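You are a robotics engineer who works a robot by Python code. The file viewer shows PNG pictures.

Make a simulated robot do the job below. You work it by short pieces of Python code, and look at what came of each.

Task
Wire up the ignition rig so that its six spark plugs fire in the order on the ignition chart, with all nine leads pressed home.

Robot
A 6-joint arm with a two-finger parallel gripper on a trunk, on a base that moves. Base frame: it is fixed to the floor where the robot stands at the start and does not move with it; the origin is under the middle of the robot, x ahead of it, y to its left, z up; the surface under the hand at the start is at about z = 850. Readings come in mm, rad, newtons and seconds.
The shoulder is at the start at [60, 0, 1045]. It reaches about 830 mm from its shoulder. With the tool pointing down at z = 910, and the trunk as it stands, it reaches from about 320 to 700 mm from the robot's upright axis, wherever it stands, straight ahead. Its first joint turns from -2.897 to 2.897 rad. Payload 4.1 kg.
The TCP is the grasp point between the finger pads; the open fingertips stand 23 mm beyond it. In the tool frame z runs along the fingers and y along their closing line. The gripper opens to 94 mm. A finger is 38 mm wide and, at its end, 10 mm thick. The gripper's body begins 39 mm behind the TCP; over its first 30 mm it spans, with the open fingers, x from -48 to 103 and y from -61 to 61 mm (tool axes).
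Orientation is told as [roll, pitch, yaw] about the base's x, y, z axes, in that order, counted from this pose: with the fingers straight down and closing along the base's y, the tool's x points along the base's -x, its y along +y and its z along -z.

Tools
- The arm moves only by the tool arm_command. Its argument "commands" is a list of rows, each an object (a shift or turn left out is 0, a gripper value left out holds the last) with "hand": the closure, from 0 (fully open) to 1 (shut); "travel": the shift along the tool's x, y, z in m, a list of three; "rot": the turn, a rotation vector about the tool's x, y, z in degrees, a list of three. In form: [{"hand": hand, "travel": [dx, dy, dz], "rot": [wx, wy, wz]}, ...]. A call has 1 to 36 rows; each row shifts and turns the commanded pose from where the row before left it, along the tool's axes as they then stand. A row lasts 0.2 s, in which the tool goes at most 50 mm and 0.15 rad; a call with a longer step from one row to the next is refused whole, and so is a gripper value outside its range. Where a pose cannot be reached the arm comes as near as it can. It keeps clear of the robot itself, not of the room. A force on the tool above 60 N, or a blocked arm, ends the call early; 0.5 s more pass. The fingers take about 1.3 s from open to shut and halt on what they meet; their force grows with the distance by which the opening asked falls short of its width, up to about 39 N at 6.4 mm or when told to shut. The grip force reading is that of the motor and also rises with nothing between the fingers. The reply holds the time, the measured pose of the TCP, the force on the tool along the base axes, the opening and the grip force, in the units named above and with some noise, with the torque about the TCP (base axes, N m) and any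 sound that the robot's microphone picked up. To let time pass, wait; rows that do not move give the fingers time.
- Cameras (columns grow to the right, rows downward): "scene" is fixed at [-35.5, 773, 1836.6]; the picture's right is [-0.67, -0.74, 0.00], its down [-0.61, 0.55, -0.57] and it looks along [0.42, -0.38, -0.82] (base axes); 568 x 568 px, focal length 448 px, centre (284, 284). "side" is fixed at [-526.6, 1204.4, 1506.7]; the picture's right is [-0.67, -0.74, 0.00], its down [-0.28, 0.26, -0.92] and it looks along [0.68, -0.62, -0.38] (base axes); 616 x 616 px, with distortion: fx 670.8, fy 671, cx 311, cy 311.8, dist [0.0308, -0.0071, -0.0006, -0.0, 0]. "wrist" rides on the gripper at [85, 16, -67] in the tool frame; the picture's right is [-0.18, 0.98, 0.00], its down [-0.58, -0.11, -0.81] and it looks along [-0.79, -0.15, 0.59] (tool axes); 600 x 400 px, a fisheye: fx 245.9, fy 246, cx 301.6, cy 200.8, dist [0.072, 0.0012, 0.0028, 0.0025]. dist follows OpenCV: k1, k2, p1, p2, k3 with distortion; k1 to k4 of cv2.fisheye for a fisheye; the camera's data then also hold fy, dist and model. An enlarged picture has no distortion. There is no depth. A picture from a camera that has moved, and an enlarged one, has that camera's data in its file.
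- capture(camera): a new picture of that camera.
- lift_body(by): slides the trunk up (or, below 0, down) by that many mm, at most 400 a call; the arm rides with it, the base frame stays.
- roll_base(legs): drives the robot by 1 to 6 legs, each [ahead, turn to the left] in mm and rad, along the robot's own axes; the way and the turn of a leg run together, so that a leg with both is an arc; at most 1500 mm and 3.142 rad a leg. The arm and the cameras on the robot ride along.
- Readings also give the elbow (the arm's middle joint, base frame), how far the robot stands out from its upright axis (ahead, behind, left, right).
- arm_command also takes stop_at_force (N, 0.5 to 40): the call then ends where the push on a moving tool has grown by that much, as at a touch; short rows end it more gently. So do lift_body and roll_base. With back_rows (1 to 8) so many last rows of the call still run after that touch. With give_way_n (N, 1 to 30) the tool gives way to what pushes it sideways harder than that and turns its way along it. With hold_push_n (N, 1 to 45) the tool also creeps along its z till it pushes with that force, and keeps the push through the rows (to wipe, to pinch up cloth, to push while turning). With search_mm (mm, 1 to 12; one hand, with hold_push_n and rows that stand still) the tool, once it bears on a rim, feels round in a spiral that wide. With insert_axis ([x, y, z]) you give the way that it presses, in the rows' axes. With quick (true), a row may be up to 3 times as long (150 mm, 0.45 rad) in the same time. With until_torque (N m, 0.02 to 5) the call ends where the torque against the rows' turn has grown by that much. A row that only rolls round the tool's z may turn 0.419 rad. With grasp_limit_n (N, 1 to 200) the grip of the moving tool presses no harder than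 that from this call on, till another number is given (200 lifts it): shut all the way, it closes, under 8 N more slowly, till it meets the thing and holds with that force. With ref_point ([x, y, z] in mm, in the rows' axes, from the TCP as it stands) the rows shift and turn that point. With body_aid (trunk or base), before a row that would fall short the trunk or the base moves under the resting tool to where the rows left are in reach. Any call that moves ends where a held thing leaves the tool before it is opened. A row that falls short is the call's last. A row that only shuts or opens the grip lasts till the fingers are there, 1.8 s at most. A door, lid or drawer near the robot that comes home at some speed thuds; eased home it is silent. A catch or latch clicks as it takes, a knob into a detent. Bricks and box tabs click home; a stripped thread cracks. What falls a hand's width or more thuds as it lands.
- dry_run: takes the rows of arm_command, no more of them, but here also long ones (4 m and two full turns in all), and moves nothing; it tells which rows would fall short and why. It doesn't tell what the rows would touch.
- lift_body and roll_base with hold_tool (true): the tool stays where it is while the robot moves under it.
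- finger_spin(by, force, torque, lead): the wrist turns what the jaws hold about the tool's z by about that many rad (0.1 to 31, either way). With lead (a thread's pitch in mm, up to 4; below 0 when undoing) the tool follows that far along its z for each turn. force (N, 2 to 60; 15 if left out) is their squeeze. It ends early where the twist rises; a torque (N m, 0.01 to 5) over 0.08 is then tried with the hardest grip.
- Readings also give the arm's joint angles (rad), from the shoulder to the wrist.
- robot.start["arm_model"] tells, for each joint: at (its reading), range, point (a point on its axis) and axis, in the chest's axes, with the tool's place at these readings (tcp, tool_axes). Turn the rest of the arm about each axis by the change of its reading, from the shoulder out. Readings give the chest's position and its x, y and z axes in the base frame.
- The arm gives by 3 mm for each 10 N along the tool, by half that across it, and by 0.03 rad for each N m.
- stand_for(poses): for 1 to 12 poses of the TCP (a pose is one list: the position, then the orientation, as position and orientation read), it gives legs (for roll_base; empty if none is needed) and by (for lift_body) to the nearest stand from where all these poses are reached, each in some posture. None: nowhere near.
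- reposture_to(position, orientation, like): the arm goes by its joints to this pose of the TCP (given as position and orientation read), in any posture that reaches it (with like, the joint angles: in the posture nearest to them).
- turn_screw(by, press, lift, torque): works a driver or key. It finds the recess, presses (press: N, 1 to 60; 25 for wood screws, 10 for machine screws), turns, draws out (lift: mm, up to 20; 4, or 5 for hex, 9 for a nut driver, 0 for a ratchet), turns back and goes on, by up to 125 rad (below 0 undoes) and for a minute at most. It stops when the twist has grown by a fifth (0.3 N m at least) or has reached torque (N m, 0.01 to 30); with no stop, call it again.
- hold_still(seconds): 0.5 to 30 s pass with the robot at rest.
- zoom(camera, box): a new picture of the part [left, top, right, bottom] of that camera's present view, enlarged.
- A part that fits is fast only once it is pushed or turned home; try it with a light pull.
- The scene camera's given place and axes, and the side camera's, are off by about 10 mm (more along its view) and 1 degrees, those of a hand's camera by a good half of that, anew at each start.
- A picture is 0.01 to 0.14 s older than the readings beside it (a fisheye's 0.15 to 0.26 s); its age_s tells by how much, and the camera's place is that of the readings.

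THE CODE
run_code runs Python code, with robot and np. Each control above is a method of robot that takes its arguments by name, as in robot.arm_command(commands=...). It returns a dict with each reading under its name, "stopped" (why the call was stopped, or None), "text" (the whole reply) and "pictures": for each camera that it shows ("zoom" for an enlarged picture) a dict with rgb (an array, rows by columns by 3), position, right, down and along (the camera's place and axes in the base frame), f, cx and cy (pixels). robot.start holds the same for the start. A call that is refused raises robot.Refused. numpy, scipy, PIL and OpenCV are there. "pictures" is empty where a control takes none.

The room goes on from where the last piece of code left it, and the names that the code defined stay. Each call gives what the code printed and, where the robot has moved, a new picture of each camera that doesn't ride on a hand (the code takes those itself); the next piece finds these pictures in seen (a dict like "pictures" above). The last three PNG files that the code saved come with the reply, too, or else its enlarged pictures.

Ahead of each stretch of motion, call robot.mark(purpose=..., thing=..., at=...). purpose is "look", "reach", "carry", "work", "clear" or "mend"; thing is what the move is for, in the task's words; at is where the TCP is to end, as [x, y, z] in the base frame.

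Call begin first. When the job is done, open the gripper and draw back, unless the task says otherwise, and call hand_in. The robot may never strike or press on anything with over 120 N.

Request:
begin()

```text
The code runs in /workdir/runs/start0.
t: 0.0
position: [355.0, 75.9, 1140.4]
orientation: [0.0, 0.0, 0.0]
wrist_force: [0.4, -0.9, 0.3]
moment: [0.0, -0.01, 0.0]
finger_gap: 93.8
gripper_force: 0.1
joint angles: [-0.248, -0.215, 0.0, 2.011, 0.0, 1.346, 0.248]
elbow: [30.8, -8.8, 1358.0]
trunk travel left (down, up): [-475.0, 115.0]
robot x, y, heading: [0.3, -2.7, 0.0]
stands out: [404.0, 255.0, 298.0, 268.0]
chest position: [-0.1, 0.5, 1044.1]
chest axes: [[1.0, 0.0, 0.0], [0.0, 1.0, -0.0001], [0.0, 0.0001, 1.0]]
at 0 s; pictures: scene, side
```

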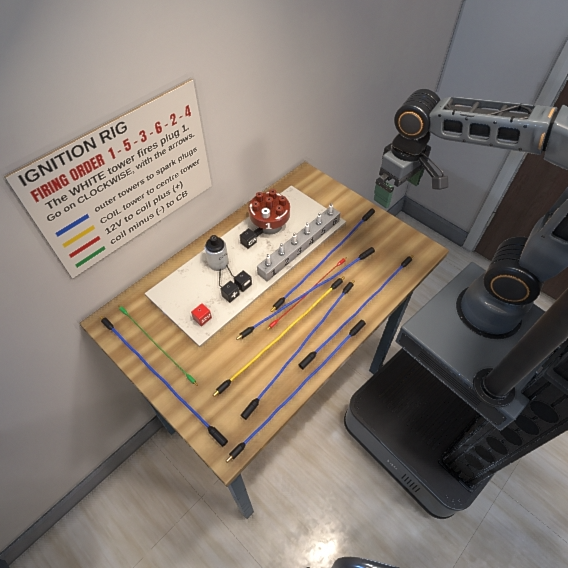

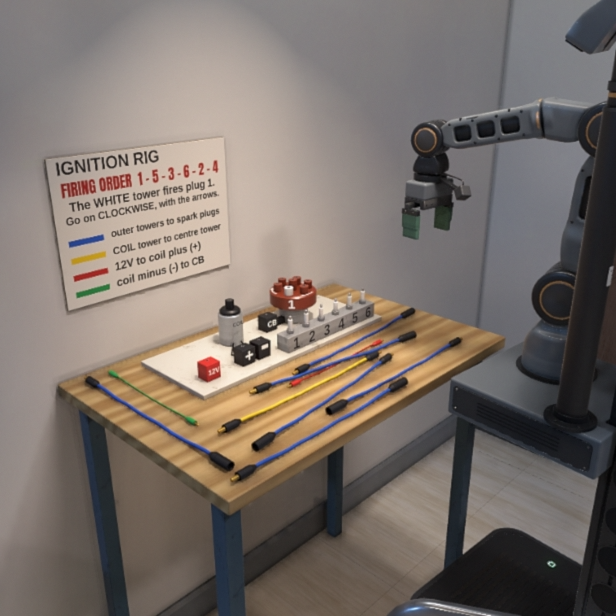

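```python
import numpy as np, cv2, json
from PIL import Image
print(robot.start.keys())
for k,v in robot.start.items():
    if k!='pictures': print(k, v)
for k,p in robot.start['pictures'].items():
    print(k,{a:(b if a!='rgb' else b.shape) for a,b in p.items()})
def save(p,name):
    Image.fromarray(np.asarray(p['rgb'] if isinstance(p,dict) else p).astype(np.uint8)).save(name)
r=robot.zoom(camera='scene',box=[190,170,360,340]); z1=r['pictures']['zoom']; save(z1,'a.png'); print({a:(b if a!='rgb' else b.shape) for a,b in z1.items()}); print(r['text'])
r=robot.zoom(camera='side',box=[190,250,390,450]); z2=r['pictures']['zoom']; save(z2,'b.png')
r=robot.capture(camera='wrist'); w=r['pictures']['wrist']; save(w,'c.png'); print({a:(b if a!='rgb' else b.shape) for a,b in w.items()})
```

```text
dict_keys(['stopped', 'text', 't', 'position', 'orientation', 'wrist_force', 'moment', 'finger_gap', 'gripper_force', 'joint angles', 'elbow', 'trunk travel left (down, up)', 'robot x, y, heading', 'stands out', 'chest position', 'chest axes', 'pictures', 'arm_model'])
stopped None
text t: 0.0
position: [355.0, 75.9, 1140.4]
orientation: [0.0, 0.0, 0.0]
wrist_force: [0.4, -0.9, 0.3]
moment: [0.0, -0.01, 0.0]
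finger_gap: 93.8
gripper_force: 0.1
joint angles: [-0.248, -0.215, 0.0, 2.011, 0.0, 1.346, 0.248]
elbow: [30.8, -8.8, 1358.0]
trunk travel left (down, up): [-475.0, 115.0]
robot x, y, heading: [0.3, -2.7, 0.0]
stands out: [404.0, 255.0, 298.0, 268.0]
chest position: [-0.1, 0.5, 1044.1]
chest axes: [[1.0, 0.0, 0.0], [0.0, 1.0, -0.0001], [0.0, 0.0001, 1.0]]
t 0.0
position [355.0, 75.9, 1140.4]
orientation [0.0, 0.0, 0.0]
wrist_force [0.4, -0.9, 0.3]
moment [0.0, -0.01, 0.0]
finger_gap 93.8
gripper_force 0.1
joint angles [-0.248, -0.215, 0.0, 2.011, 0.0, 1.346, 0.248]
elbow [30.8, -8.8, 1358.0]
trunk travel left (down, up) [-475.0, 115.0]
robot x, y, heading [0.3, -2.7, 0.0]
stands out [404.0, 255.0, 298.0, 268.0]
chest position [-0.1, 0.5, 1044.1]
chest axes [[1.0, 0.0, 0.0], [0.0, 1.0, -0.0001], [0.0, 0.0001, 1.0]]
arm_model {'at': [-0.24836, -0.2145, 0.0, 2.01097, 0.0, 1.34495, 0.24836], 'range': [[-2.86234, 2.86234], [-1.46608, 2.05949], [0.0, 0.0], [0.03491, 2.56563], [-2.86234, 2.86234], [-2.00713, 2.00713], [-3.00197, 3.00197]], 'point': [[60.0, -0.1, -160.8], [60.0, -0.1, 0.1], [40.7, -5.0, 91.6], [30.0, -7.7, 312.8], [139.7, 20.1, 324.0], [356.0, 75.0, 272.7], [356.0, 75.0, 202.7]], 'axis': [[0.0, 0.0001, -1.0], [-0.2459, 0.9693, 0.0001], [0.0, 0.0, 0.0], [-0.2459, 0.9693, 0.0001], [0.9447, 0.2397, -0.2239], [-0.2459, 0.9693, 0.0001], [0.0, 0.0001, -1.0]], 'slides': [False, False, False, False, False, False, False], 'tcp': [356.0, 75.0, 95.7], 'tool_axes': [[-1.0, 0.0, 0.0], [0.0, 1.0, 0.0001], [0.0, 0.0001, -1.0]]}
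scene {'position': array([ -35.5,  773. , 1836.6]), 'right': array([-0.6682, -0.744 ,  0.    ]), 'down': array([-0.6107,  0.5485, -0.5711]), 'along': array([ 0.4249, -0.3816, -0.8209]), 'f': 448.1, 'cx': 284.0, 'cy': 284.0, 'age_s': 0.105, 'rgb': (568, 568, 3)}
wrist {'position': array([ 269.8,   90.2, 1206.6]), 'right': array([ 1.835e-01,  9.830e-01, -6.000e-04]), 'down': array([ 0.5806, -0.1079,  0.807 ]), 'along': array([ 0.7933, -0.1485, -0.5905]), 'f': 245.9, 'cx': 301.6, 'cy': 200.8, 'fy': 246.0, 'dist': array([0.072 , 0.0012, 0.0028, 0.0025]), 'model': 'fisheye', 'age_s': 0.256, 'rgb': (400, 600, 3)}
side {'position': array([-526.6, 1204.4, 1506.7]), 'right': array([-0.6739, -0.7389,  0.    ]), 'down': array([-0.2839,  0.2589, -0.9233]), 'along': array([ 0.6822, -0.6221, -0.3842]), 'f': 670.8, 'cx': 311.0, 'cy': 311.8, 'fy': 671.0, 'dist': array([ 0.0308, -0.0071, -0.0006, -0.    ,  0.    ]), 'model': 'radial', 'age_s': 0.084, 'rgb': (616, 616, 3)}
{'position': array([ -35.5,  773. , 1836.6]), 'right': array([-0.6682, -0.744 ,  0.    ]), 'down': array([-0.6107,  0.5485, -0.5711]), 'along': array([ 0.4249, -0.3816, -0.8209]), 'f': 1497.3, 'cx': 314.1, 'cy': 380.9, 'age_s': 0.105, 'rgb': (568, 568, 3)}
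3.34 times; it has an f, cx and cy of its own
{'position': array([ 269.8,   90.2, 1206.6]), 'right': array([ 1.835e-01,  9.830e-01, -6.000e-04]), 'down': array([ 0.5806, -0.1079,  0.807 ]), 'along': array([ 0.7933, -0.1485, -0.5905]), 'f': 245.9, 'cx': 301.6, 'cy': 200.8, 'fy': 246.0, 'dist': array([0.072 , 0.0012, 0.0028, 0.0025]), 'model': 'fisheye', 'age_s': 0.256, 'rgb': (400, 600, 3)}
at 0 s; pictures: a.png, b.png, c.png
```

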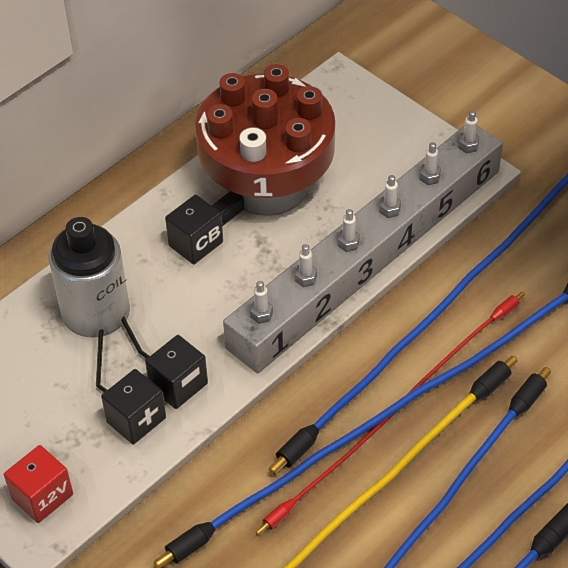

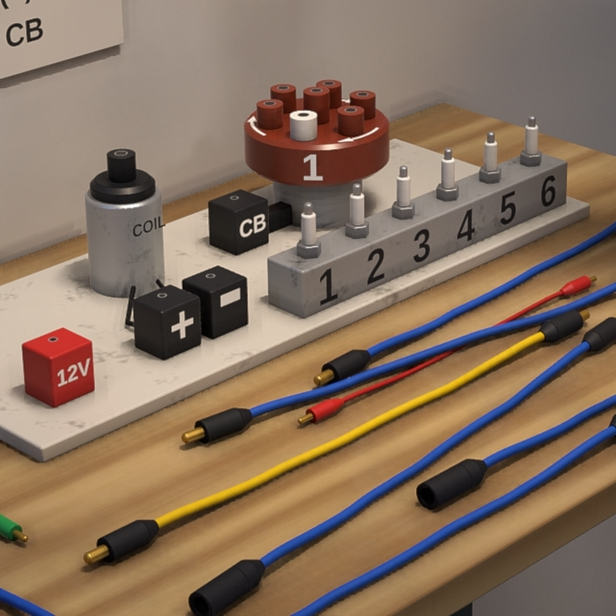

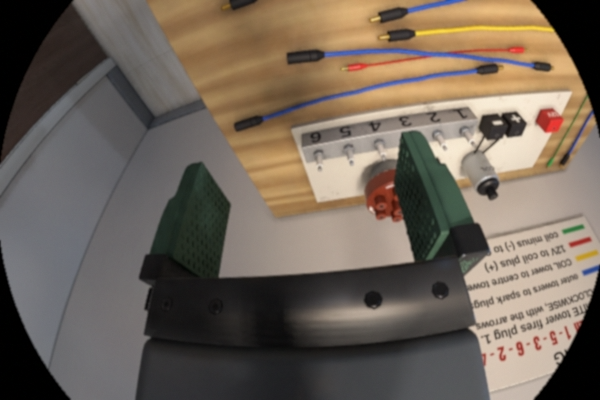

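```python
Z={}
def zm(cam,box,name):
    r=robot.zoom(camera=cam,box=box); p=r['pictures']['zoom']; Z[name]=p; save(p,name+'.png'); return p
zm('scene',[70,150,460,540],'s_all')
zm('side',[50,230,510,540],'d_all')
zm('scene',[0,70,230,300],'chart')
```

```text
at 0 s; pictures: s_all.png, d_all.png, chart.png
```

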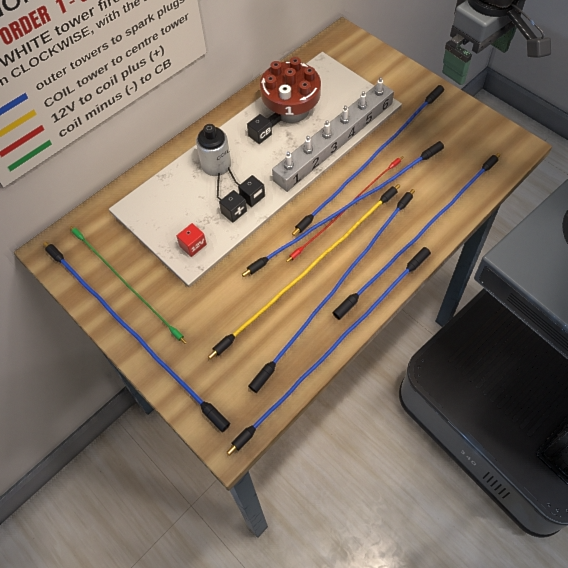

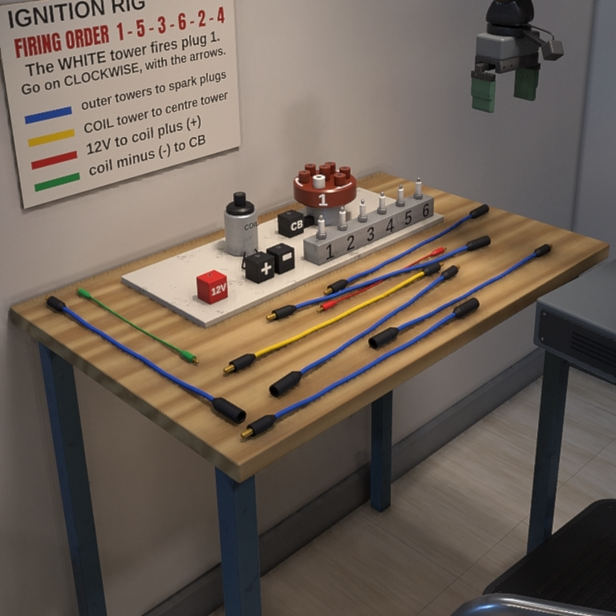

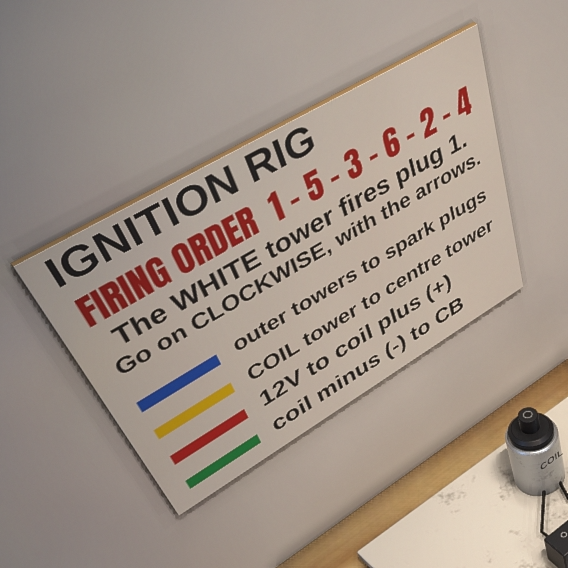

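```python
zm('scene',[222,175,317,270],'s_dist')
zm('scene',[255,190,350,285],'s_plugs')
zm('scene',[175,230,270,325],'s_coil')
```

```text
at 0 s; pictures: s_dist.png, s_plugs.png, s_coil.png
```

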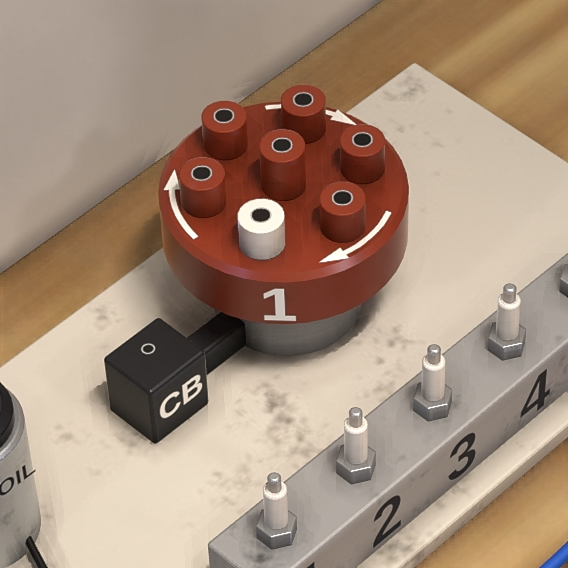

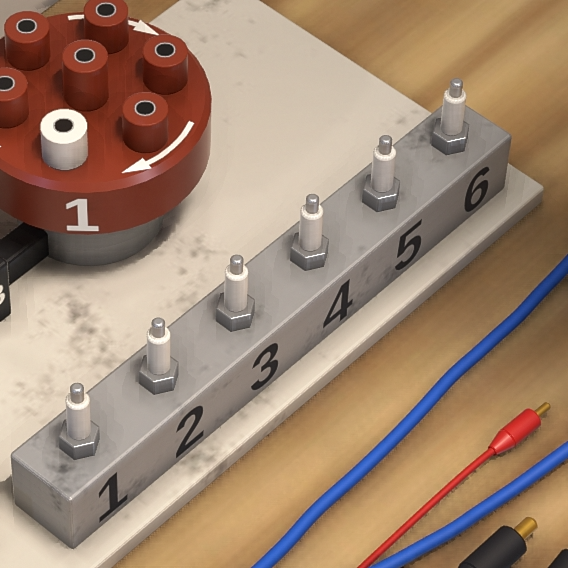

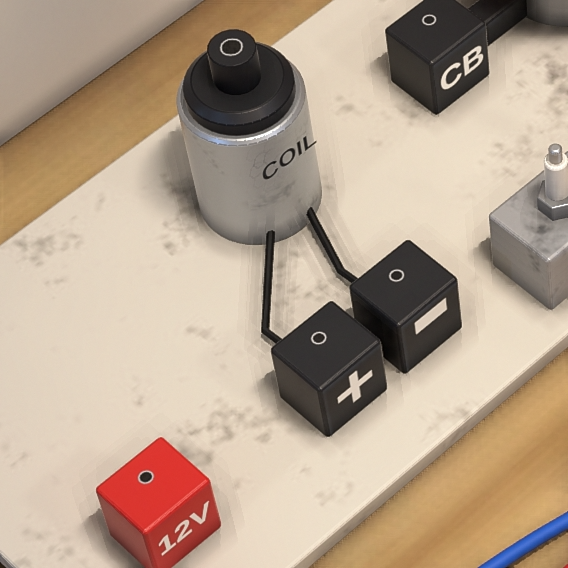

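```python
zm('side',[245,255,348,358],'d_dist')
zm('side',[275,270,378,373],'d_plugs')
zm('side',[185,285,288,388],'d_coil')
```

```text
at 0 s; pictures: d_dist.png, d_plugs.png, d_coil.png
```

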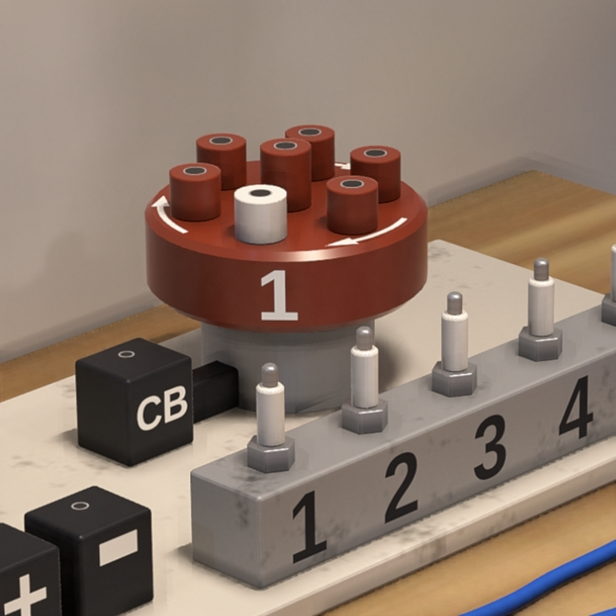

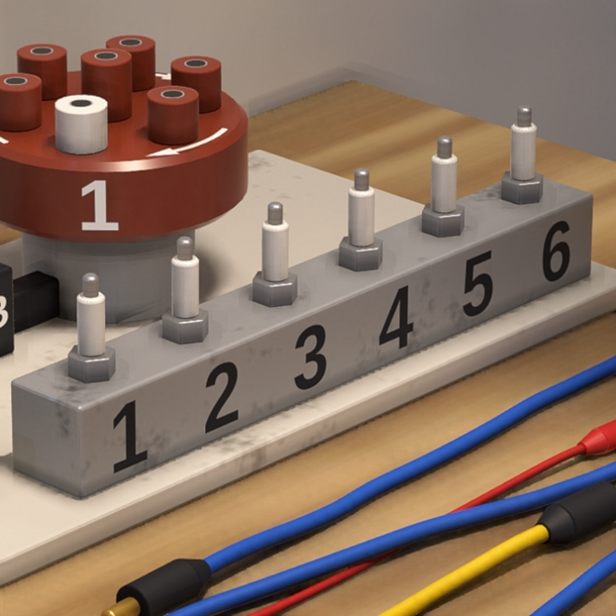

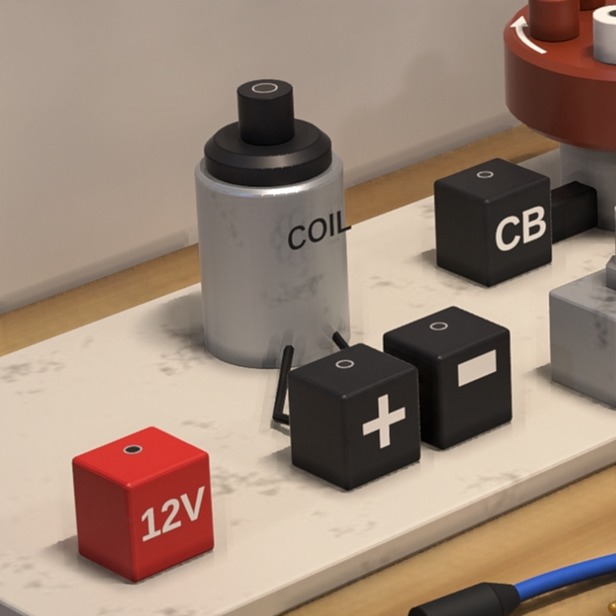

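```python
zm('scene',[322,200,417,295],'s_e1')
zm('scene',[228,285,323,380],'s_e2')
zm('scene',[175,370,270,465],'s_e3')
```

```text
at 0 s; pictures: s_e1.png, s_e2.png, s_e3.png
```

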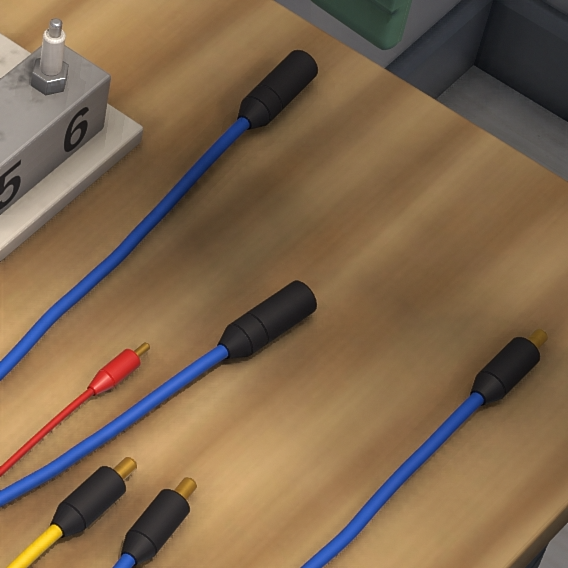

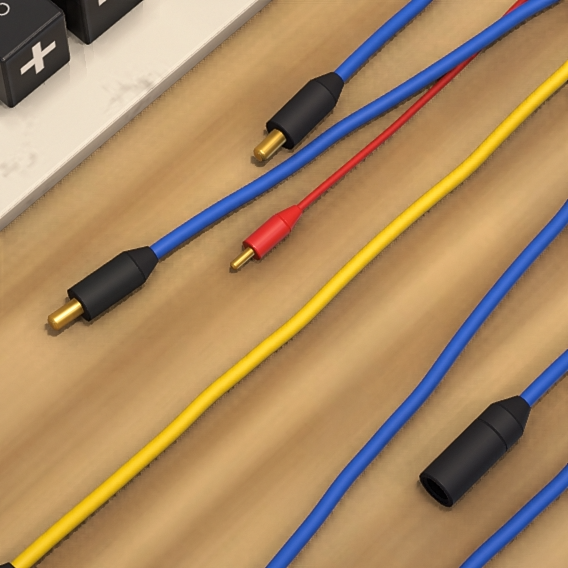

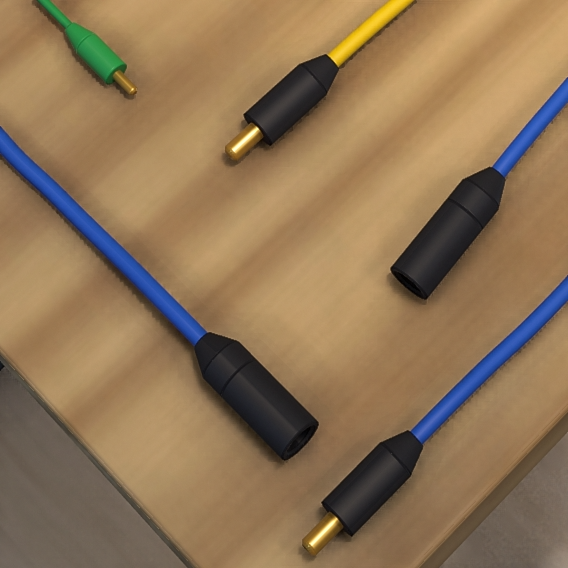

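```python
zm('scene',[70,280,165,375],'s_e4')
zm('scene',[355,125,450,220],'s_hand')
zm('side',[385,150,488,253],'d_hand')
```

```text
at 0 s; pictures: s_e4.png, s_hand.png, d_hand.png
```

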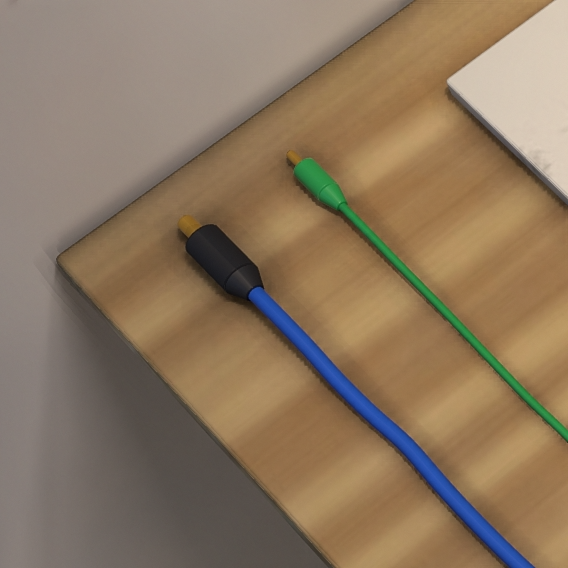

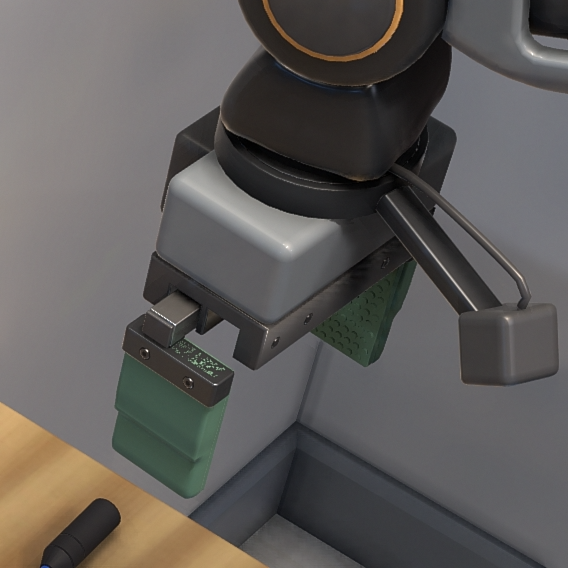

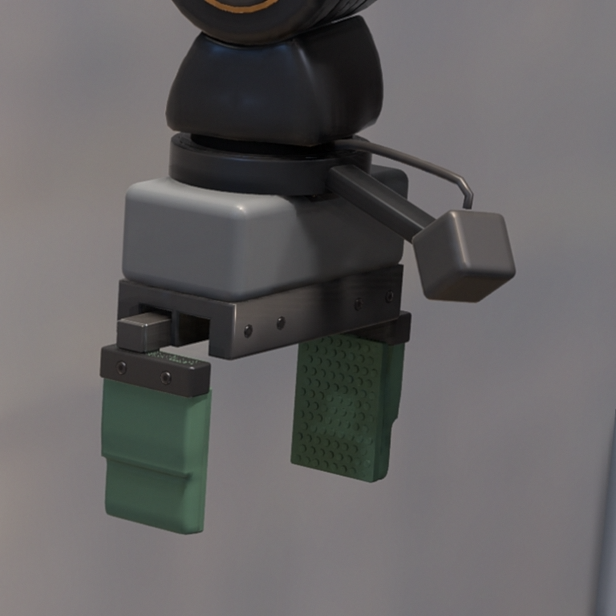

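```python
zm('side',[362,295,465,398],'d_e1')
zm('side',[245,335,348,438],'d_e2')
zm('side',[180,395,283,498],'d_e3')
```

```text
at 0 s; pictures: d_e1.png, d_e2.png, d_e3.png
```

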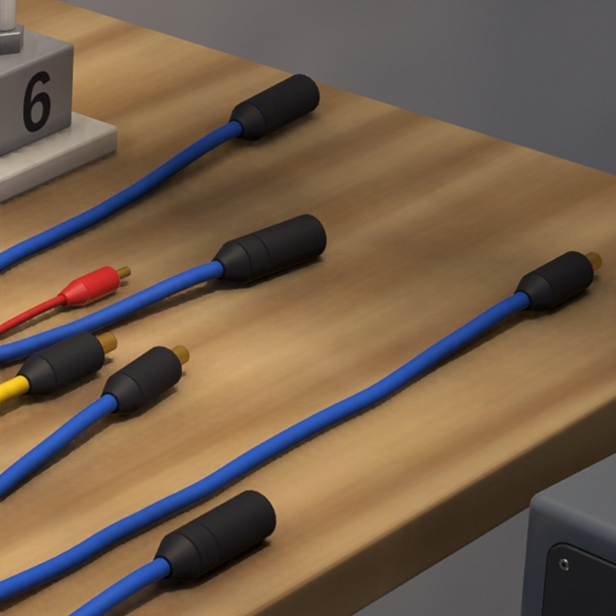

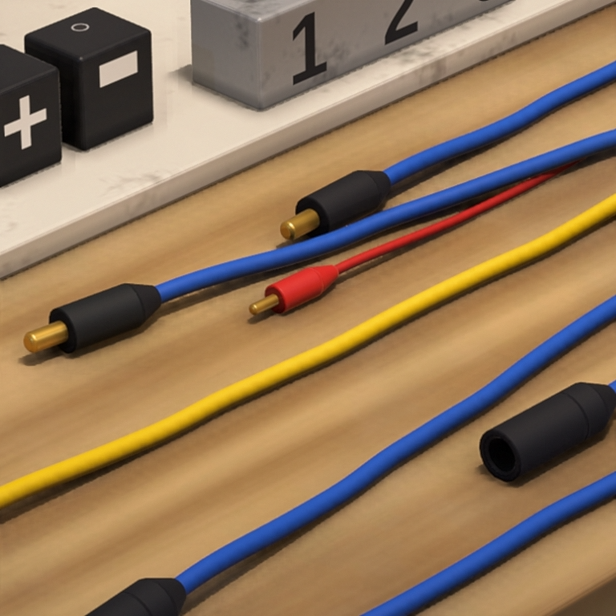

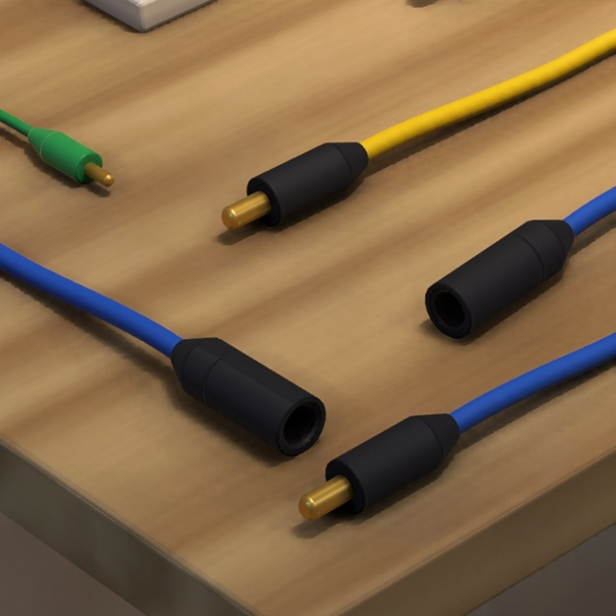

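```python
zm('side',[60,340,163,443],'d_e4')
from scipy.spatial.transform import Rotation as Rot
from scipy.optimize import least_squares
def camR(p): 
    M=np.array([p['right'],p['down'],p['along']]).T
    U,S,Vt=np.linalg.svd(M); return U@Vt
def nrm(p,uv):
    u,v=uv
    x=(u-p['cx'])/p['f']; y=(v-p['cy'])/p.get('fy',p['f'])
    if p.get('model')=='fisheye':
        td=np.hypot(x,y); k=p['dist']; t=td
        for i in range(20):
            t=td/(1+k[0]*t**2+k[1]*t**4+k[2]*t**6+k[3]*t**8)
        d=np.array([np.sin(t)*x/td,np.sin(t)*y/td,np.cos(t)]); return d
    if p.get('model')=='radial':
        q=cv2.undistortPoints(np.array([[[u,v]]],float),np.array([[p['f'],0,p['cx']],[0,p['fy'],p['cy']],[0,0,1]]),np.array(p['dist']))[0,0]; x,y=q
    d=np.array([x,y,1.]); return d/np.linalg.norm(d)
def ray0(p,uv): return np.array(p['position'],float), camR(p)@nrm(p,uv)
def tri(rays):
    A=np.zeros((3,3));b=np.zeros(3)
    for o,d in rays:
        M=np.eye(3)-np.outer(d,d);A+=M;b+=M@o
    X=np.linalg.solve(A,b)
    return X,[np.linalg.norm(np.cross(X-o,d)) for o,d in rays]
F={'T1':[('s_dist',(261,215)),('d_dist',(260.5,193))],
'T5':[('s_dist',(201.5,173.5)),('d_dist',(195,171))],
'T3':[('s_dist',(224,116)),('d_dist',(221,140.5))],
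'T6':[('s_dist',(303,99.5)),('d_dist',(309.5,131.5))],
'T2':[('s_dist',(362,139.5)),('d_dist',(375.5,153))],
'T4':[('s_dist',(342,198)),('d_dist',(352,184))],
'TC':[('s_dist',(282,145)),('d_dist',(285.5,146))],
'CB':[('s_dist',(148,349)),('d_dist',(126,354))],
'P1':[('s_plugs',(77,388)),('d_plugs',(91,276))],
'P2':[('s_plugs',(157.5,322)),('d_plugs',(184,239))],
'P3':[('s_plugs',(236.5,259)),('d_plugs',(275,204))],
'P4':[('s_plugs',(312,198)),('d_plugs',(361.5,171))],
'P5':[('s_plugs',(385.5,140)),('d_plugs',(444.5,139))],
'P6':[('s_plugs',(456.5,84)),('d_plugs',(524.5,109))],
'COIL':[('s_coil',(231.5,46.5)),('d_coil',(265,88))],
'MINUS':[('s_coil',(396.5,275.5)),('d_coil',(439,326))],
'PLUS':[('s_coil',(319,338)),('d_coil',(345,364))],
'12V':[('s_coil',(146,477)),('d_coil',(133,449.5))],
'pinA':[('s_e2',(258,156)),('d_e2',(287,231))],
'pinB':[('s_e2',(53,324)),('d_e2',(30,343))],
'pinR':[('s_e2',(233,267)),('d_e2',(253,311))],
'pinY':[('s_e3',(230,154)),('d_e3',(228,219))],
'pinG':[('s_e3',(133,92)),('d_e3',(109,180))],
'pinE':[('s_e3',(309,547)),('d_e3',(306,509))],
'scr1':[('s_hand',(145,353)),('d_hand',(122,368))],
'scr2':[('s_hand',(188,383)),('d_hand',(166.5,378))],
'scr3':[('s_hand',(275,342)),('d_hand',(248,331))],
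'scr4':[('s_hand',(308,319)),('d_hand',(281,322.5))],
'scr6':[('s_hand',(385,264)),('d_hand',(357.5,304))],
}
for k,obs in F.items():
    X,e=tri([ray0(Z[n],uv) for n,uv in obs]); print(k,X.round(1),np.round(e,1))
```

```text
T1 [641.2 223.1 937.1] [7.6 7.6]
T5 [679.7 226.2 937.1] [8. 8.]
T3 [702.2 193.4 936.5] [8.1 8.1]
T6 [686.1 157.8 936. ] [7.9 7.9]
T2 [647.6 154.7 935.7] [7.7 7.7]
T4 [625.  187.7 936.4] [7.4 7.4]
TC [664.1 190.  943.2] [7.8 7.8]
CB [653.9 284.7 880.1] [7.7 7.7]
P1 [530.8 312.  921. ] [6.6 6.6]
P2 [536.  260.4 919.9] [6.5 6.5]
P3 [540.5 208.5 918.8] [6.6 6.6]
P4 [545.5 156.2 917.2] [6.6 6.6]
P5 [549.7 104.6 916.3] [6.6 6.6]
P6 [554.1  52.4 914.9] [6.6 6.6]
COIL [650.2 392.4 947.8] [7.8 7.8]
MINUS [547.2 391.  882.7] [6.9 6.9]
PLUS [543.  437.2 883.7] [6.8 6.8]
12V [534.3 534.5 885.8] [6.8 6.8]
pinA [434.4 387.7 840.7] [6.1 6.1]
pinB [428.7 505.9 843.1] [5.8 5.8]
pinR [401.4 431.1 838.2] [5.6 5.6]
pinY [349.3 637.8 846.5] [5.2 5.2]
pinG [395.4 650.2 844.1] [5.6 5.6]
pinE [215.4 704.8 848.4] [3.8 3.8]
scr1 [ 374.1  118.  1154.4] [4.4 4.4]
scr2 [ 353.1  118.8 1154.8] [4.3 4.3]
scr3 [ 337.3   94.4 1170.4] [3.9 3.9]
scr4 [ 337.1   76.2 1170.5] [3.9 3.9]
scr6 [ 337.5   31.3 1169.9] [3.7 3.7]
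at 0 s; pictures: d_e4.png
```

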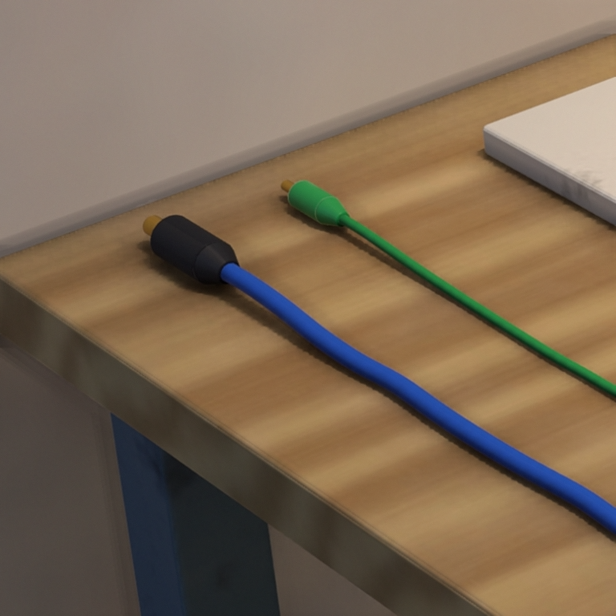

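```python
for b,n in [([295,90,445,240],'w0_a'),([430,50,580,200],'w0_b'),([220,0,420,140],'w0_c')]:
    p=zm('wrist',b,n); print({a:(b if a!='rgb' else b.shape) for a,b in p.items()})
```

```text
{'position': array([ 269.8,   90.2, 1206.6]), 'right': array([ 1.835e-01,  9.830e-01, -6.000e-04]), 'down': array([ 0.5806, -0.1079,  0.807 ]), 'along': array([ 0.7933, -0.1485, -0.5905]), 'f': 846.4, 'cx': 23.7, 'cy': 447.9, 'age_s': 0.256, 'rgb': (600, 600, 3)}
{'position': array([ 269.8,   90.2, 1206.6]), 'right': array([ 1.835e-01,  9.830e-01, -6.000e-04]), 'down': array([ 0.5806, -0.1079,  0.807 ]), 'along': array([ 0.7933, -0.1485, -0.5905]), 'f': 280.2, 'cx': -1.1, 'cy': 600.8, 'age_s': 0.256, 'rgb': (600, 600, 3)}
{'position': array([ 269.8,   90.2, 1206.6]), 'right': array([ 1.835e-01,  9.830e-01, -6.000e-04]), 'down': array([ 0.5806, -0.1079,  0.807 ]), 'along': array([ 0.7933, -0.1485, -0.5905]), 'f': 571.5, 'cx': 238.7, 'cy': 677.6, 'age_s': 0.256, 'rgb': (600, 600, 3)}
at 0 s; pictures: w0_a.png, w0_b.png, w0_c.png
```

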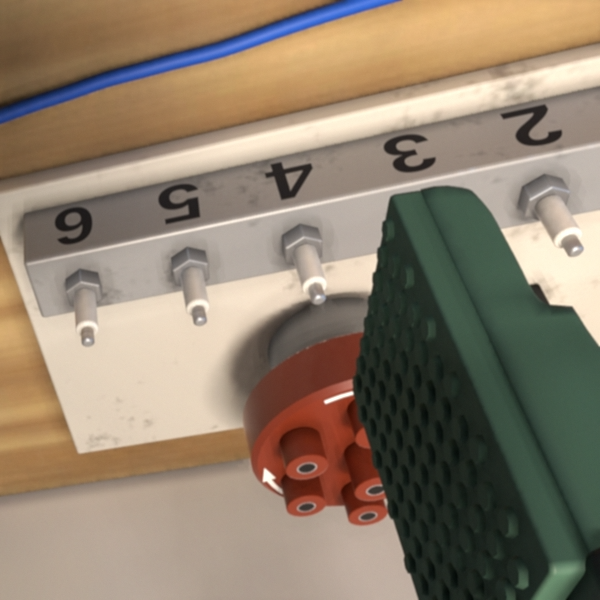

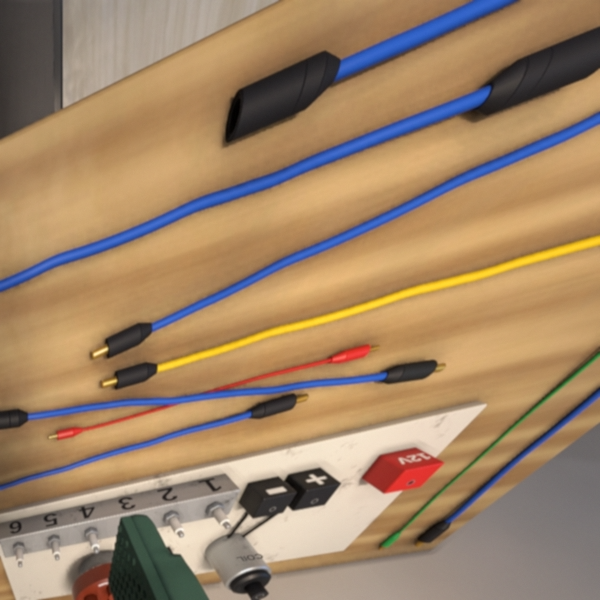

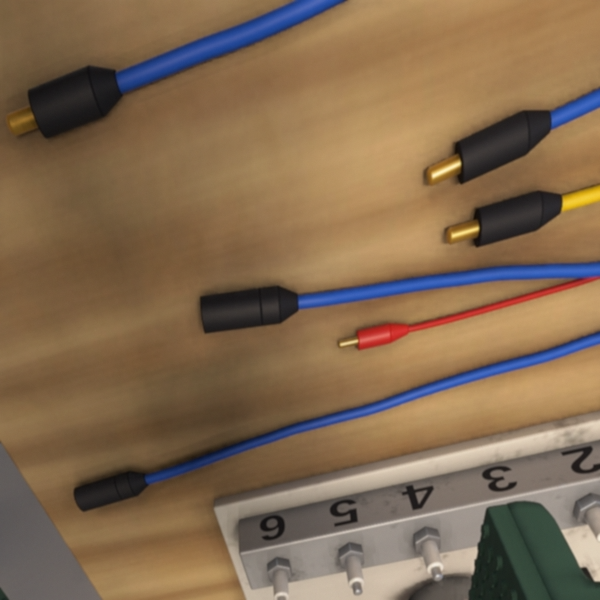

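```python
for b,n in [([130,150,270,290],'w0_fl'),([360,120,510,270],'w0_fr'),([455,95,565,205],'w0_j')]:
    p=zm('wrist',b,n); print(p['f'],p['cx'],p['cy'])
```

```text
850.9 709.8 217.5
711.4 -171.8 322.5
627.3 -436.2 500.1
at 0 s; pictures: w0_fl.png, w0_fr.png, w0_j.png
```

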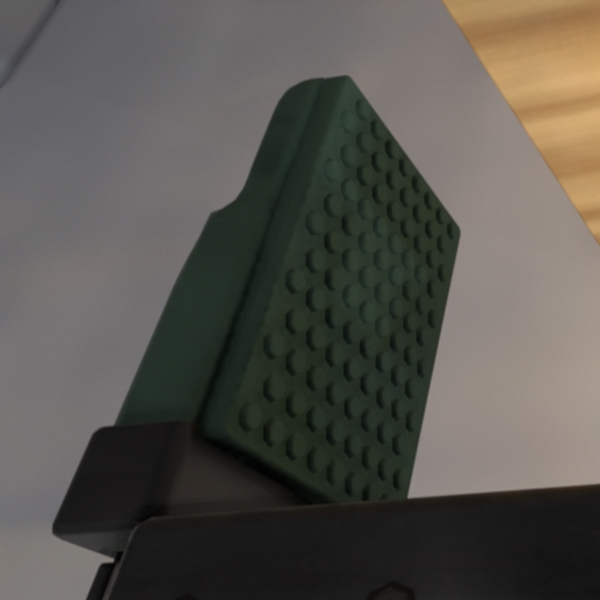

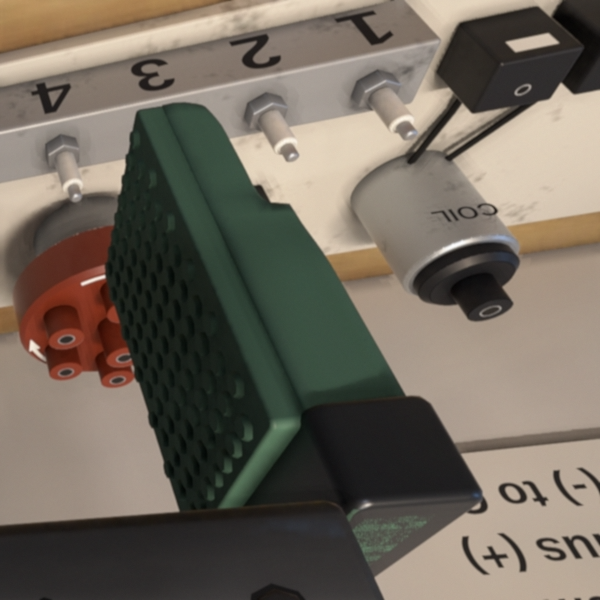

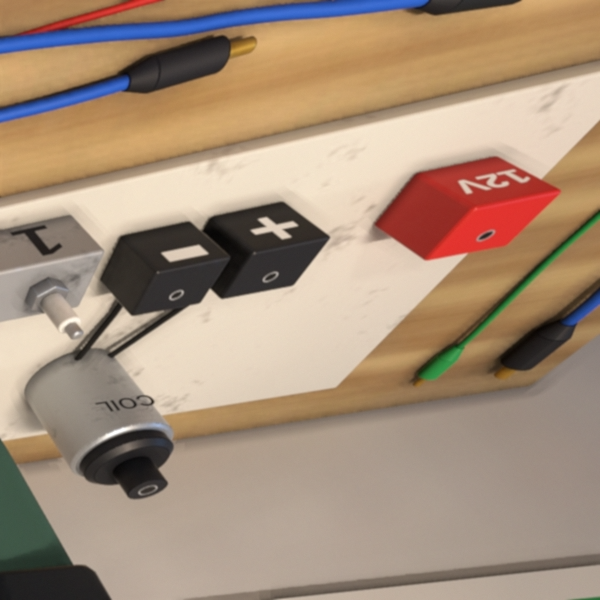

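```python
zm('wrist',[350,250,460,340],'w0_s1'); zm('wrist',[140,260,250,350],'w0_s2')
R0=np.diag([-1.,1,-1])
def ori2R(o): return Rot.from_euler('xyz',o).as_matrix()@R0
def R2ori(R): return Rot.from_matrix(R@R0.T).as_euler('xyz')
# noise of readings
ps=[]
for i in range(6):
    r=robot.capture(camera='wrist'); ps.append(np.r_[r['pictures']['wrist']['position'],r['pictures']['wrist']['along']])
print(np.array(ps)); print(r.keys()); print(r['text'])
print([a for a in dir(robot) if not a.startswith('_')])
```

```text
[[ 2.6980e+02  9.0200e+01  1.2066e+03  7.9330e-01 -1.4850e-01 -5.9050e-01]
 [ 2.6980e+02  9.0200e+01  1.2066e+03  7.9330e-01 -1.4850e-01 -5.9050e-01]
 [ 2.6980e+02  9.0200e+01  1.2066e+03  7.9330e-01 -1.4850e-01 -5.9050e-01]
 [ 2.6980e+02  9.0200e+01  1.2066e+03  7.9330e-01 -1.4850e-01 -5.9050e-01]
 [ 2.6980e+02  9.0200e+01  1.2066e+03  7.9330e-01 -1.4850e-01 -5.9050e-01]
 [ 2.6980e+02  9.0200e+01  1.2066e+03  7.9330e-01 -1.4850e-01 -5.9050e-01]]
dict_keys(['stopped', 'text', 'taken', 'pictures'])
taken
['Refused', 'start']
at 0 s; pictures: w0_s1.png, w0_s2.png
```

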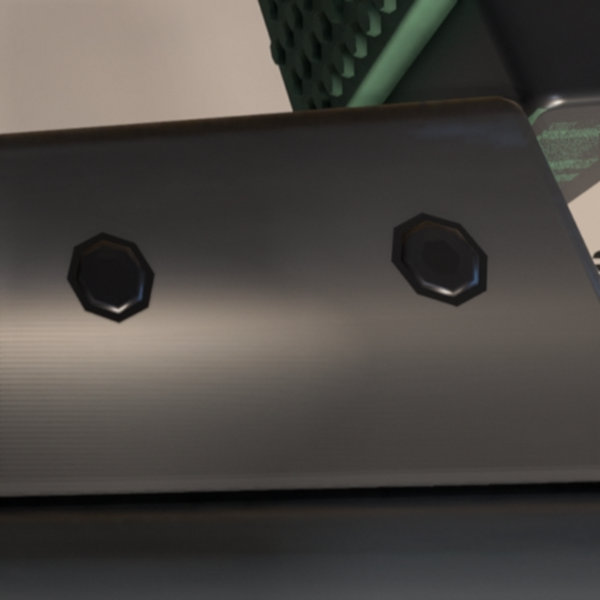

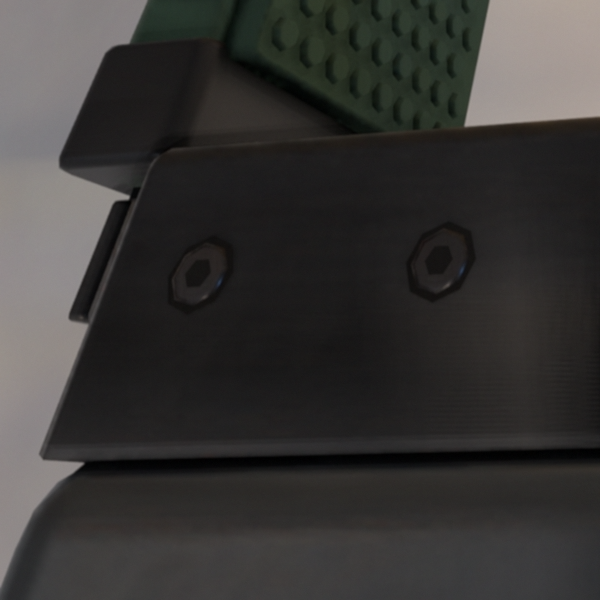

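```python
lib=r'''
import numpy as np, cv2
from scipy.spatial.transform import Rotation as Rot
from scipy.optimize import least_squares
def rv(w): return Rot.from_rotvec(w).as_matrix()
def unit(v): v=np.asarray(v,float); return v/np.linalg.norm(v)
'''
exec(lib)
CAM0={c:(np.array(robot.start['pictures'][c]['position'],float),camR(robot.start['pictures'][c])) for c in ['scene','side']}
_al=np.array([-0.7933,-0.1485,0.5905]); _al=unit([-85*0.7933/85,-0.1483,0.5905]); _r=unit(np.cross([0,0,1.],_al))*(-1); 
if _r[1]<0: _r=-_r
MR0=np.array([_r,np.cross(_al,_r),_al]).T; MP0=np.array([85,15.9,-67.])
print(MR0.T)
def hand_from_pic(p):
    R=camR(p)@MR0.T; return np.array(p['position'],float)-R@MP0,R
H={0:hand_from_pic(w)}; GAP={0:93.8}
print(H[0])
PIC={}  # name -> (cam, handindex)
for n in Z:
    PIC[n]=('scene' if n.startswith('s_') or n=='chart' else 'side' if n.startswith('d_') else 'wrist',0)
OBS=[]
def ob(pic,sig=1.0,**kw):
    for k,uv in kw.items(): OBS.append((pic,k,np.array(uv,float),sig))
for k,o in F.items():
    k2={'12V':'V12'}.get(k,k)
    for n,uv in o: OBS.append((n,k2,np.array(uv,float),1.5 if k.startswith('pin') or k.startswith('P') and k!='PLUS' else 0.8))
ob('w0_a',1.5,P6=(88,340),P5=(199,319),P4=(318,297),P2=(573,247))
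ob('w0_a',0.8,T2=(306,467),T6=(305,507),TC=(375,490),T3=(368,516))
ob('w0_fr',1.5,P1=(408,132),P2=(291,155),P4=(76,195))
ob('w0_fr',0.8,MINUS=(523,90),COIL=(490,311),T2=(66,340),T6=(66,372),T3=(118,380))
ob('w0_j',0.8,MINUS=(176.5,295),PLUS=(270,277),V12=(486,235.5),COIL=(147,489))
ob('w0_j',2,pinA=(251,45))
ob('w0_s1',3,scr3=(440,259),scr4=(111,277)); ob('w0_s2',3,scr5=(441,261),scr6=(201,275))
ob('d_hand',1,scr5=(357.5,304),scr6=(390,297))
OBS=[o for o in OBS if not(o[1]=='scr6' and o[0]=='d_hand' and o[2][0]<360)]
OBS=[(a,('scr5' if (b=='scr6' and a=='s_hand') else b),c,d) for a,b,c,d in OBS]
ob('w0_fl',4,fLp=(348,76),fLm=(461,232)); ob('w0_fr',4,fRp=(137,111),fRm=(107,262))
ob('d_hand',2,fLm=(291,462),fLp=(373,482)); ob('s_hand',2,fLp=(372,367))
PAR={}
def par(n,v,s): PAR[n]=(np.atleast_1d(np.array(v,float)),np.atleast_1d(np.array(s,float))*np.ones(len(np.atleast_1d(v))))
par('scene',np.zeros(6),[10,10,15,.015,.015,.015]); par('side',np.zeros(6),[10,10,15,.015,.015,.015]); par('wrist',np.zeros(6),[5,5,6,.009,.009,.009])
par('dist',[664,190,940,39,2.18,7],[100,100,100,10,1,10])  # cx cy z r ang dzc
par('row',[531,312,925,52,-1.48],[100,100,100,10,1])
par('zj',[890],[100]); par('zp',[858],[3.0])
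for k,v in dict(CB=(654,285),MINUS=(547,391),PLUS=(543,437),V12=(534,534),pinA=(434,388),pinB=(429,506),pinY=(349,638),pinE=(215,705)).items(): par(k,v,200)
par('COIL',(650,392,950),200); par('pinR',(401,431,855),200); par('pinG',(395,650,855),200)
par('scr',[20,40,22,-48],[10,10,10,10]); par('fscr',[10,60,-33],[10,10,10]); par('fc',[18.6,0.3,22.6],[0.4,0.4,0.4])
TORD=['T1','T5','T3','T6','T2','T4']
def point(P,n,h):
    if n in TORD:
        c=P['dist']; a=c[4]-TORD.index(n)*np.pi/3; return np.array([c[0]+c[3]*np.cos(a),c[1]+c[3]*np.sin(a),c[2]])
    if n=='TC': c=P['dist']; return np.array([c[0],c[1],c[2]+c[5]])
    if len(n)==2 and n[0]=='P':
        c=P['row']; i=int(n[1])-1; return np.array([c[0]+i*c[3]*np.cos(c[4]),c[1]+i*c[3]*np.sin(c[4]),c[2]])
    if n in('CB','MINUS','PLUS','V12'): return np.r_[P[n],P['zj']]
    if n in('pinA','pinB','pinY','pinE'): return np.r_[P[n],P['zp']]
    loc=None; g=GAP[h]/2
    if n in('scr3','scr4','scr5','scr6'):
        s=P['scr']; loc=[s[0],{'scr3':s[1],'scr4':s[2],'scr5':-s[2],'scr6':-s[1]}[n],s[3]]
    if n in('scr1','scr2','scr1L','scr2L'):
        s=P['fscr']; loc=[s[0]*(1 if n[3]=='2' else -1),(s[1]-47+g)*(-1 if n[-1]=='L' else 1),s[2]]
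    if n in('fLp','fLm','fRp','fRm'):
        s=P['fc']; loc=[s[0]*(1 if n[2]=='p' else -1),(g+s[1])*(1 if n[1]=='R' else -1),s[2]]
    if loc is not None:
        t,R=hand(P,h); return t+R@np.array(loc)
    return P[n]
def hand(P,h):
    t,R=H[h]
    k='h%s'%h
    if k in P: return t+P[k][:3], rv(P[k][3:])@R
    return t,R
def campose(P,cam,h):
    d=P[cam]
    if cam=='wrist':
        t,R=hand(P,h); return t+R@(MP0+MR0@d[:3]), R@MR0@rv(d[3:])
    t,R=CAM0[cam]; return t+R@d[:3], R@rv(d[3:])
def projc(p,Xc):
    Xc=np.asarray(Xc,float)
    if p.get('model')=='fisheye':
        r=np.hypot(Xc[...,0],Xc[...,1]); t=np.arctan2(r,Xc[...,2]); k=p['dist']; td=t*(1+k[0]*t**2+k[1]*t**4+k[2]*t**6+k[3]*t**8)
        x=Xc[...,0]/r*td; y=Xc[...,1]/r*td
    else:
        x=Xc[...,0]/Xc[...,2]; y=Xc[...,1]/Xc[...,2]
        if p.get('model')=='radial':
            k=p['dist']; r2=x*x+y*y; s=1+k[0]*r2+k[1]*r2*r2+k[4]*r2**3
            x,y=x*s+2*k[2]*x*y+k[3]*(r2+2*x*x), y*s+k[2]*(r2+2*y*y)+2*k[3]*x*y
    return np.stack([p['f']*x+p['cx'],p.get('fy',p['f'])*y+p['cy']],-1)
def resid(P,det=False):
    out=[];cache={}
    for pic,n,uv,s in OBS:
        cam,h=PIC[pic]
        if (cam,h) not in cache: cache[(cam,h)]=campose(P,cam,h)
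        t,R=cache[(cam,h)]
        e=projc(Z[pic],R.T@(point(P,n,h)-t))-uv
        out.append(e/s)
        if det and np.abs(e/s).max()>det: print(pic,n,e.round(1))
    return np.concatenate(out)
SOL={}
def solve(det=2):
    global SOL,SD
    names=list(PAR); x0=np.concatenate([PAR[n][0] for n in names]); sg=np.concatenate([PAR[n][1] for n in names])
    xi=np.concatenate([SOL.get(n,PAR[n][0]) for n in names])
    def unp(u):
        x=x0+u*sg; P={};i=0
        for n in names: k=len(PAR[n][0]); P[n]=x[i:i+k]; i+=k
        return P
    res=least_squares(lambda u:np.r_[resid(unp(u)),u],(xi-x0)/sg,loss='soft_l1',f_scale=2,x_scale='jac')
    SOL=unp(res.x); C=np.linalg.inv(res.jac.T@res.jac); sd=np.sqrt(np.diag(C))*sg; SD={};i=0
    for n in names: k=len(PAR[n][0]); SD[n]=sd[i:i+k]; i+=k
    print('rms',np.sqrt(np.mean(resid(SOL,det)**2)))
np.set_printoptions(suppress=True,linewidth=150,precision=3)
solve()
for n in SOL: print(n,SOL[n],SD[n])
```

```text
[[-0.18375734  0.98297164 -0.        ]
 [-0.58044242 -0.10850827 -0.80703937]
 [-0.79329681 -0.1482994   0.59049763]]
(array([ 354.79501598,   74.27994273, 1139.59844005]), array([[-9.99999964e-01, -2.34871604e-04, -1.30080846e-04],
       [-2.34793869e-04,  9.99999794e-01, -5.97283930e-04],
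       [ 1.30221105e-04, -5.97253366e-04, -9.99999813e-01]]))
w0_a P2 [1.6 3.7]
w0_fr P1 [0.6 3. ]
w0_fr fRm [-2.5 12.3]
s_hand fLp [-5.8  0.6]
rms 0.5845096399245854
scene [ 2.829 -1.694 11.846  0.002  0.002  0.003] [3.546 2.466 6.061 0.002 0.003 0.003]
side [ 7.391 -3.299  4.973  0.006 -0.01  -0.002] [4.422 2.697 8.684 0.002 0.003 0.002]
wrist [-2.105 -6.29  -0.565  0.006  0.009  0.006] [0.304 0.531 0.859 0.003 0.003 0.002]
dist [651.608 202.764 956.879  37.947   2.171   6.958] [2.19  1.406 1.455 0.257 0.004 0.278]
row [524.84  318.162 937.624  49.777  -1.498] [1.603 1.703 1.404 0.311 0.004]
zj [899.245] [1.642]
zp [856.893] [1.789]
CB [644.693 292.72 ] [2.339 1.842]
MINUS [542.046 394.941] [1.812 2.149]
PLUS [538.705 439.612] [1.874 2.398]
V12 [531.591 534.305] [2.027 2.926]
pinA [432.028 390.601] [1.547 2.077]
pinB [427.728 505.686] [1.828 2.732]
pinY [351.207 634.202] [1.97  3.411]
pinE [219.502 699.558] [2.206 3.769]
COIL [642.06  397.242 964.034] [2.228 2.279 1.462]
pinR [399.877 432.834 853.622] [1.745 2.388 2.051]
pinG [396.683 646.669 854.744] [2.113 3.519 2.036]
scr [ 26.039  39.093  21.396 -48.09 ] [0.371 0.314 0.191 0.691]
fscr [ 10.005  61.974 -32.496] [0.178 0.638 0.677]
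fc [18.54   0.632 22.553] [0.28  0.346 0.397]
at 0 s; pictures: none, as the robot has not moved
```

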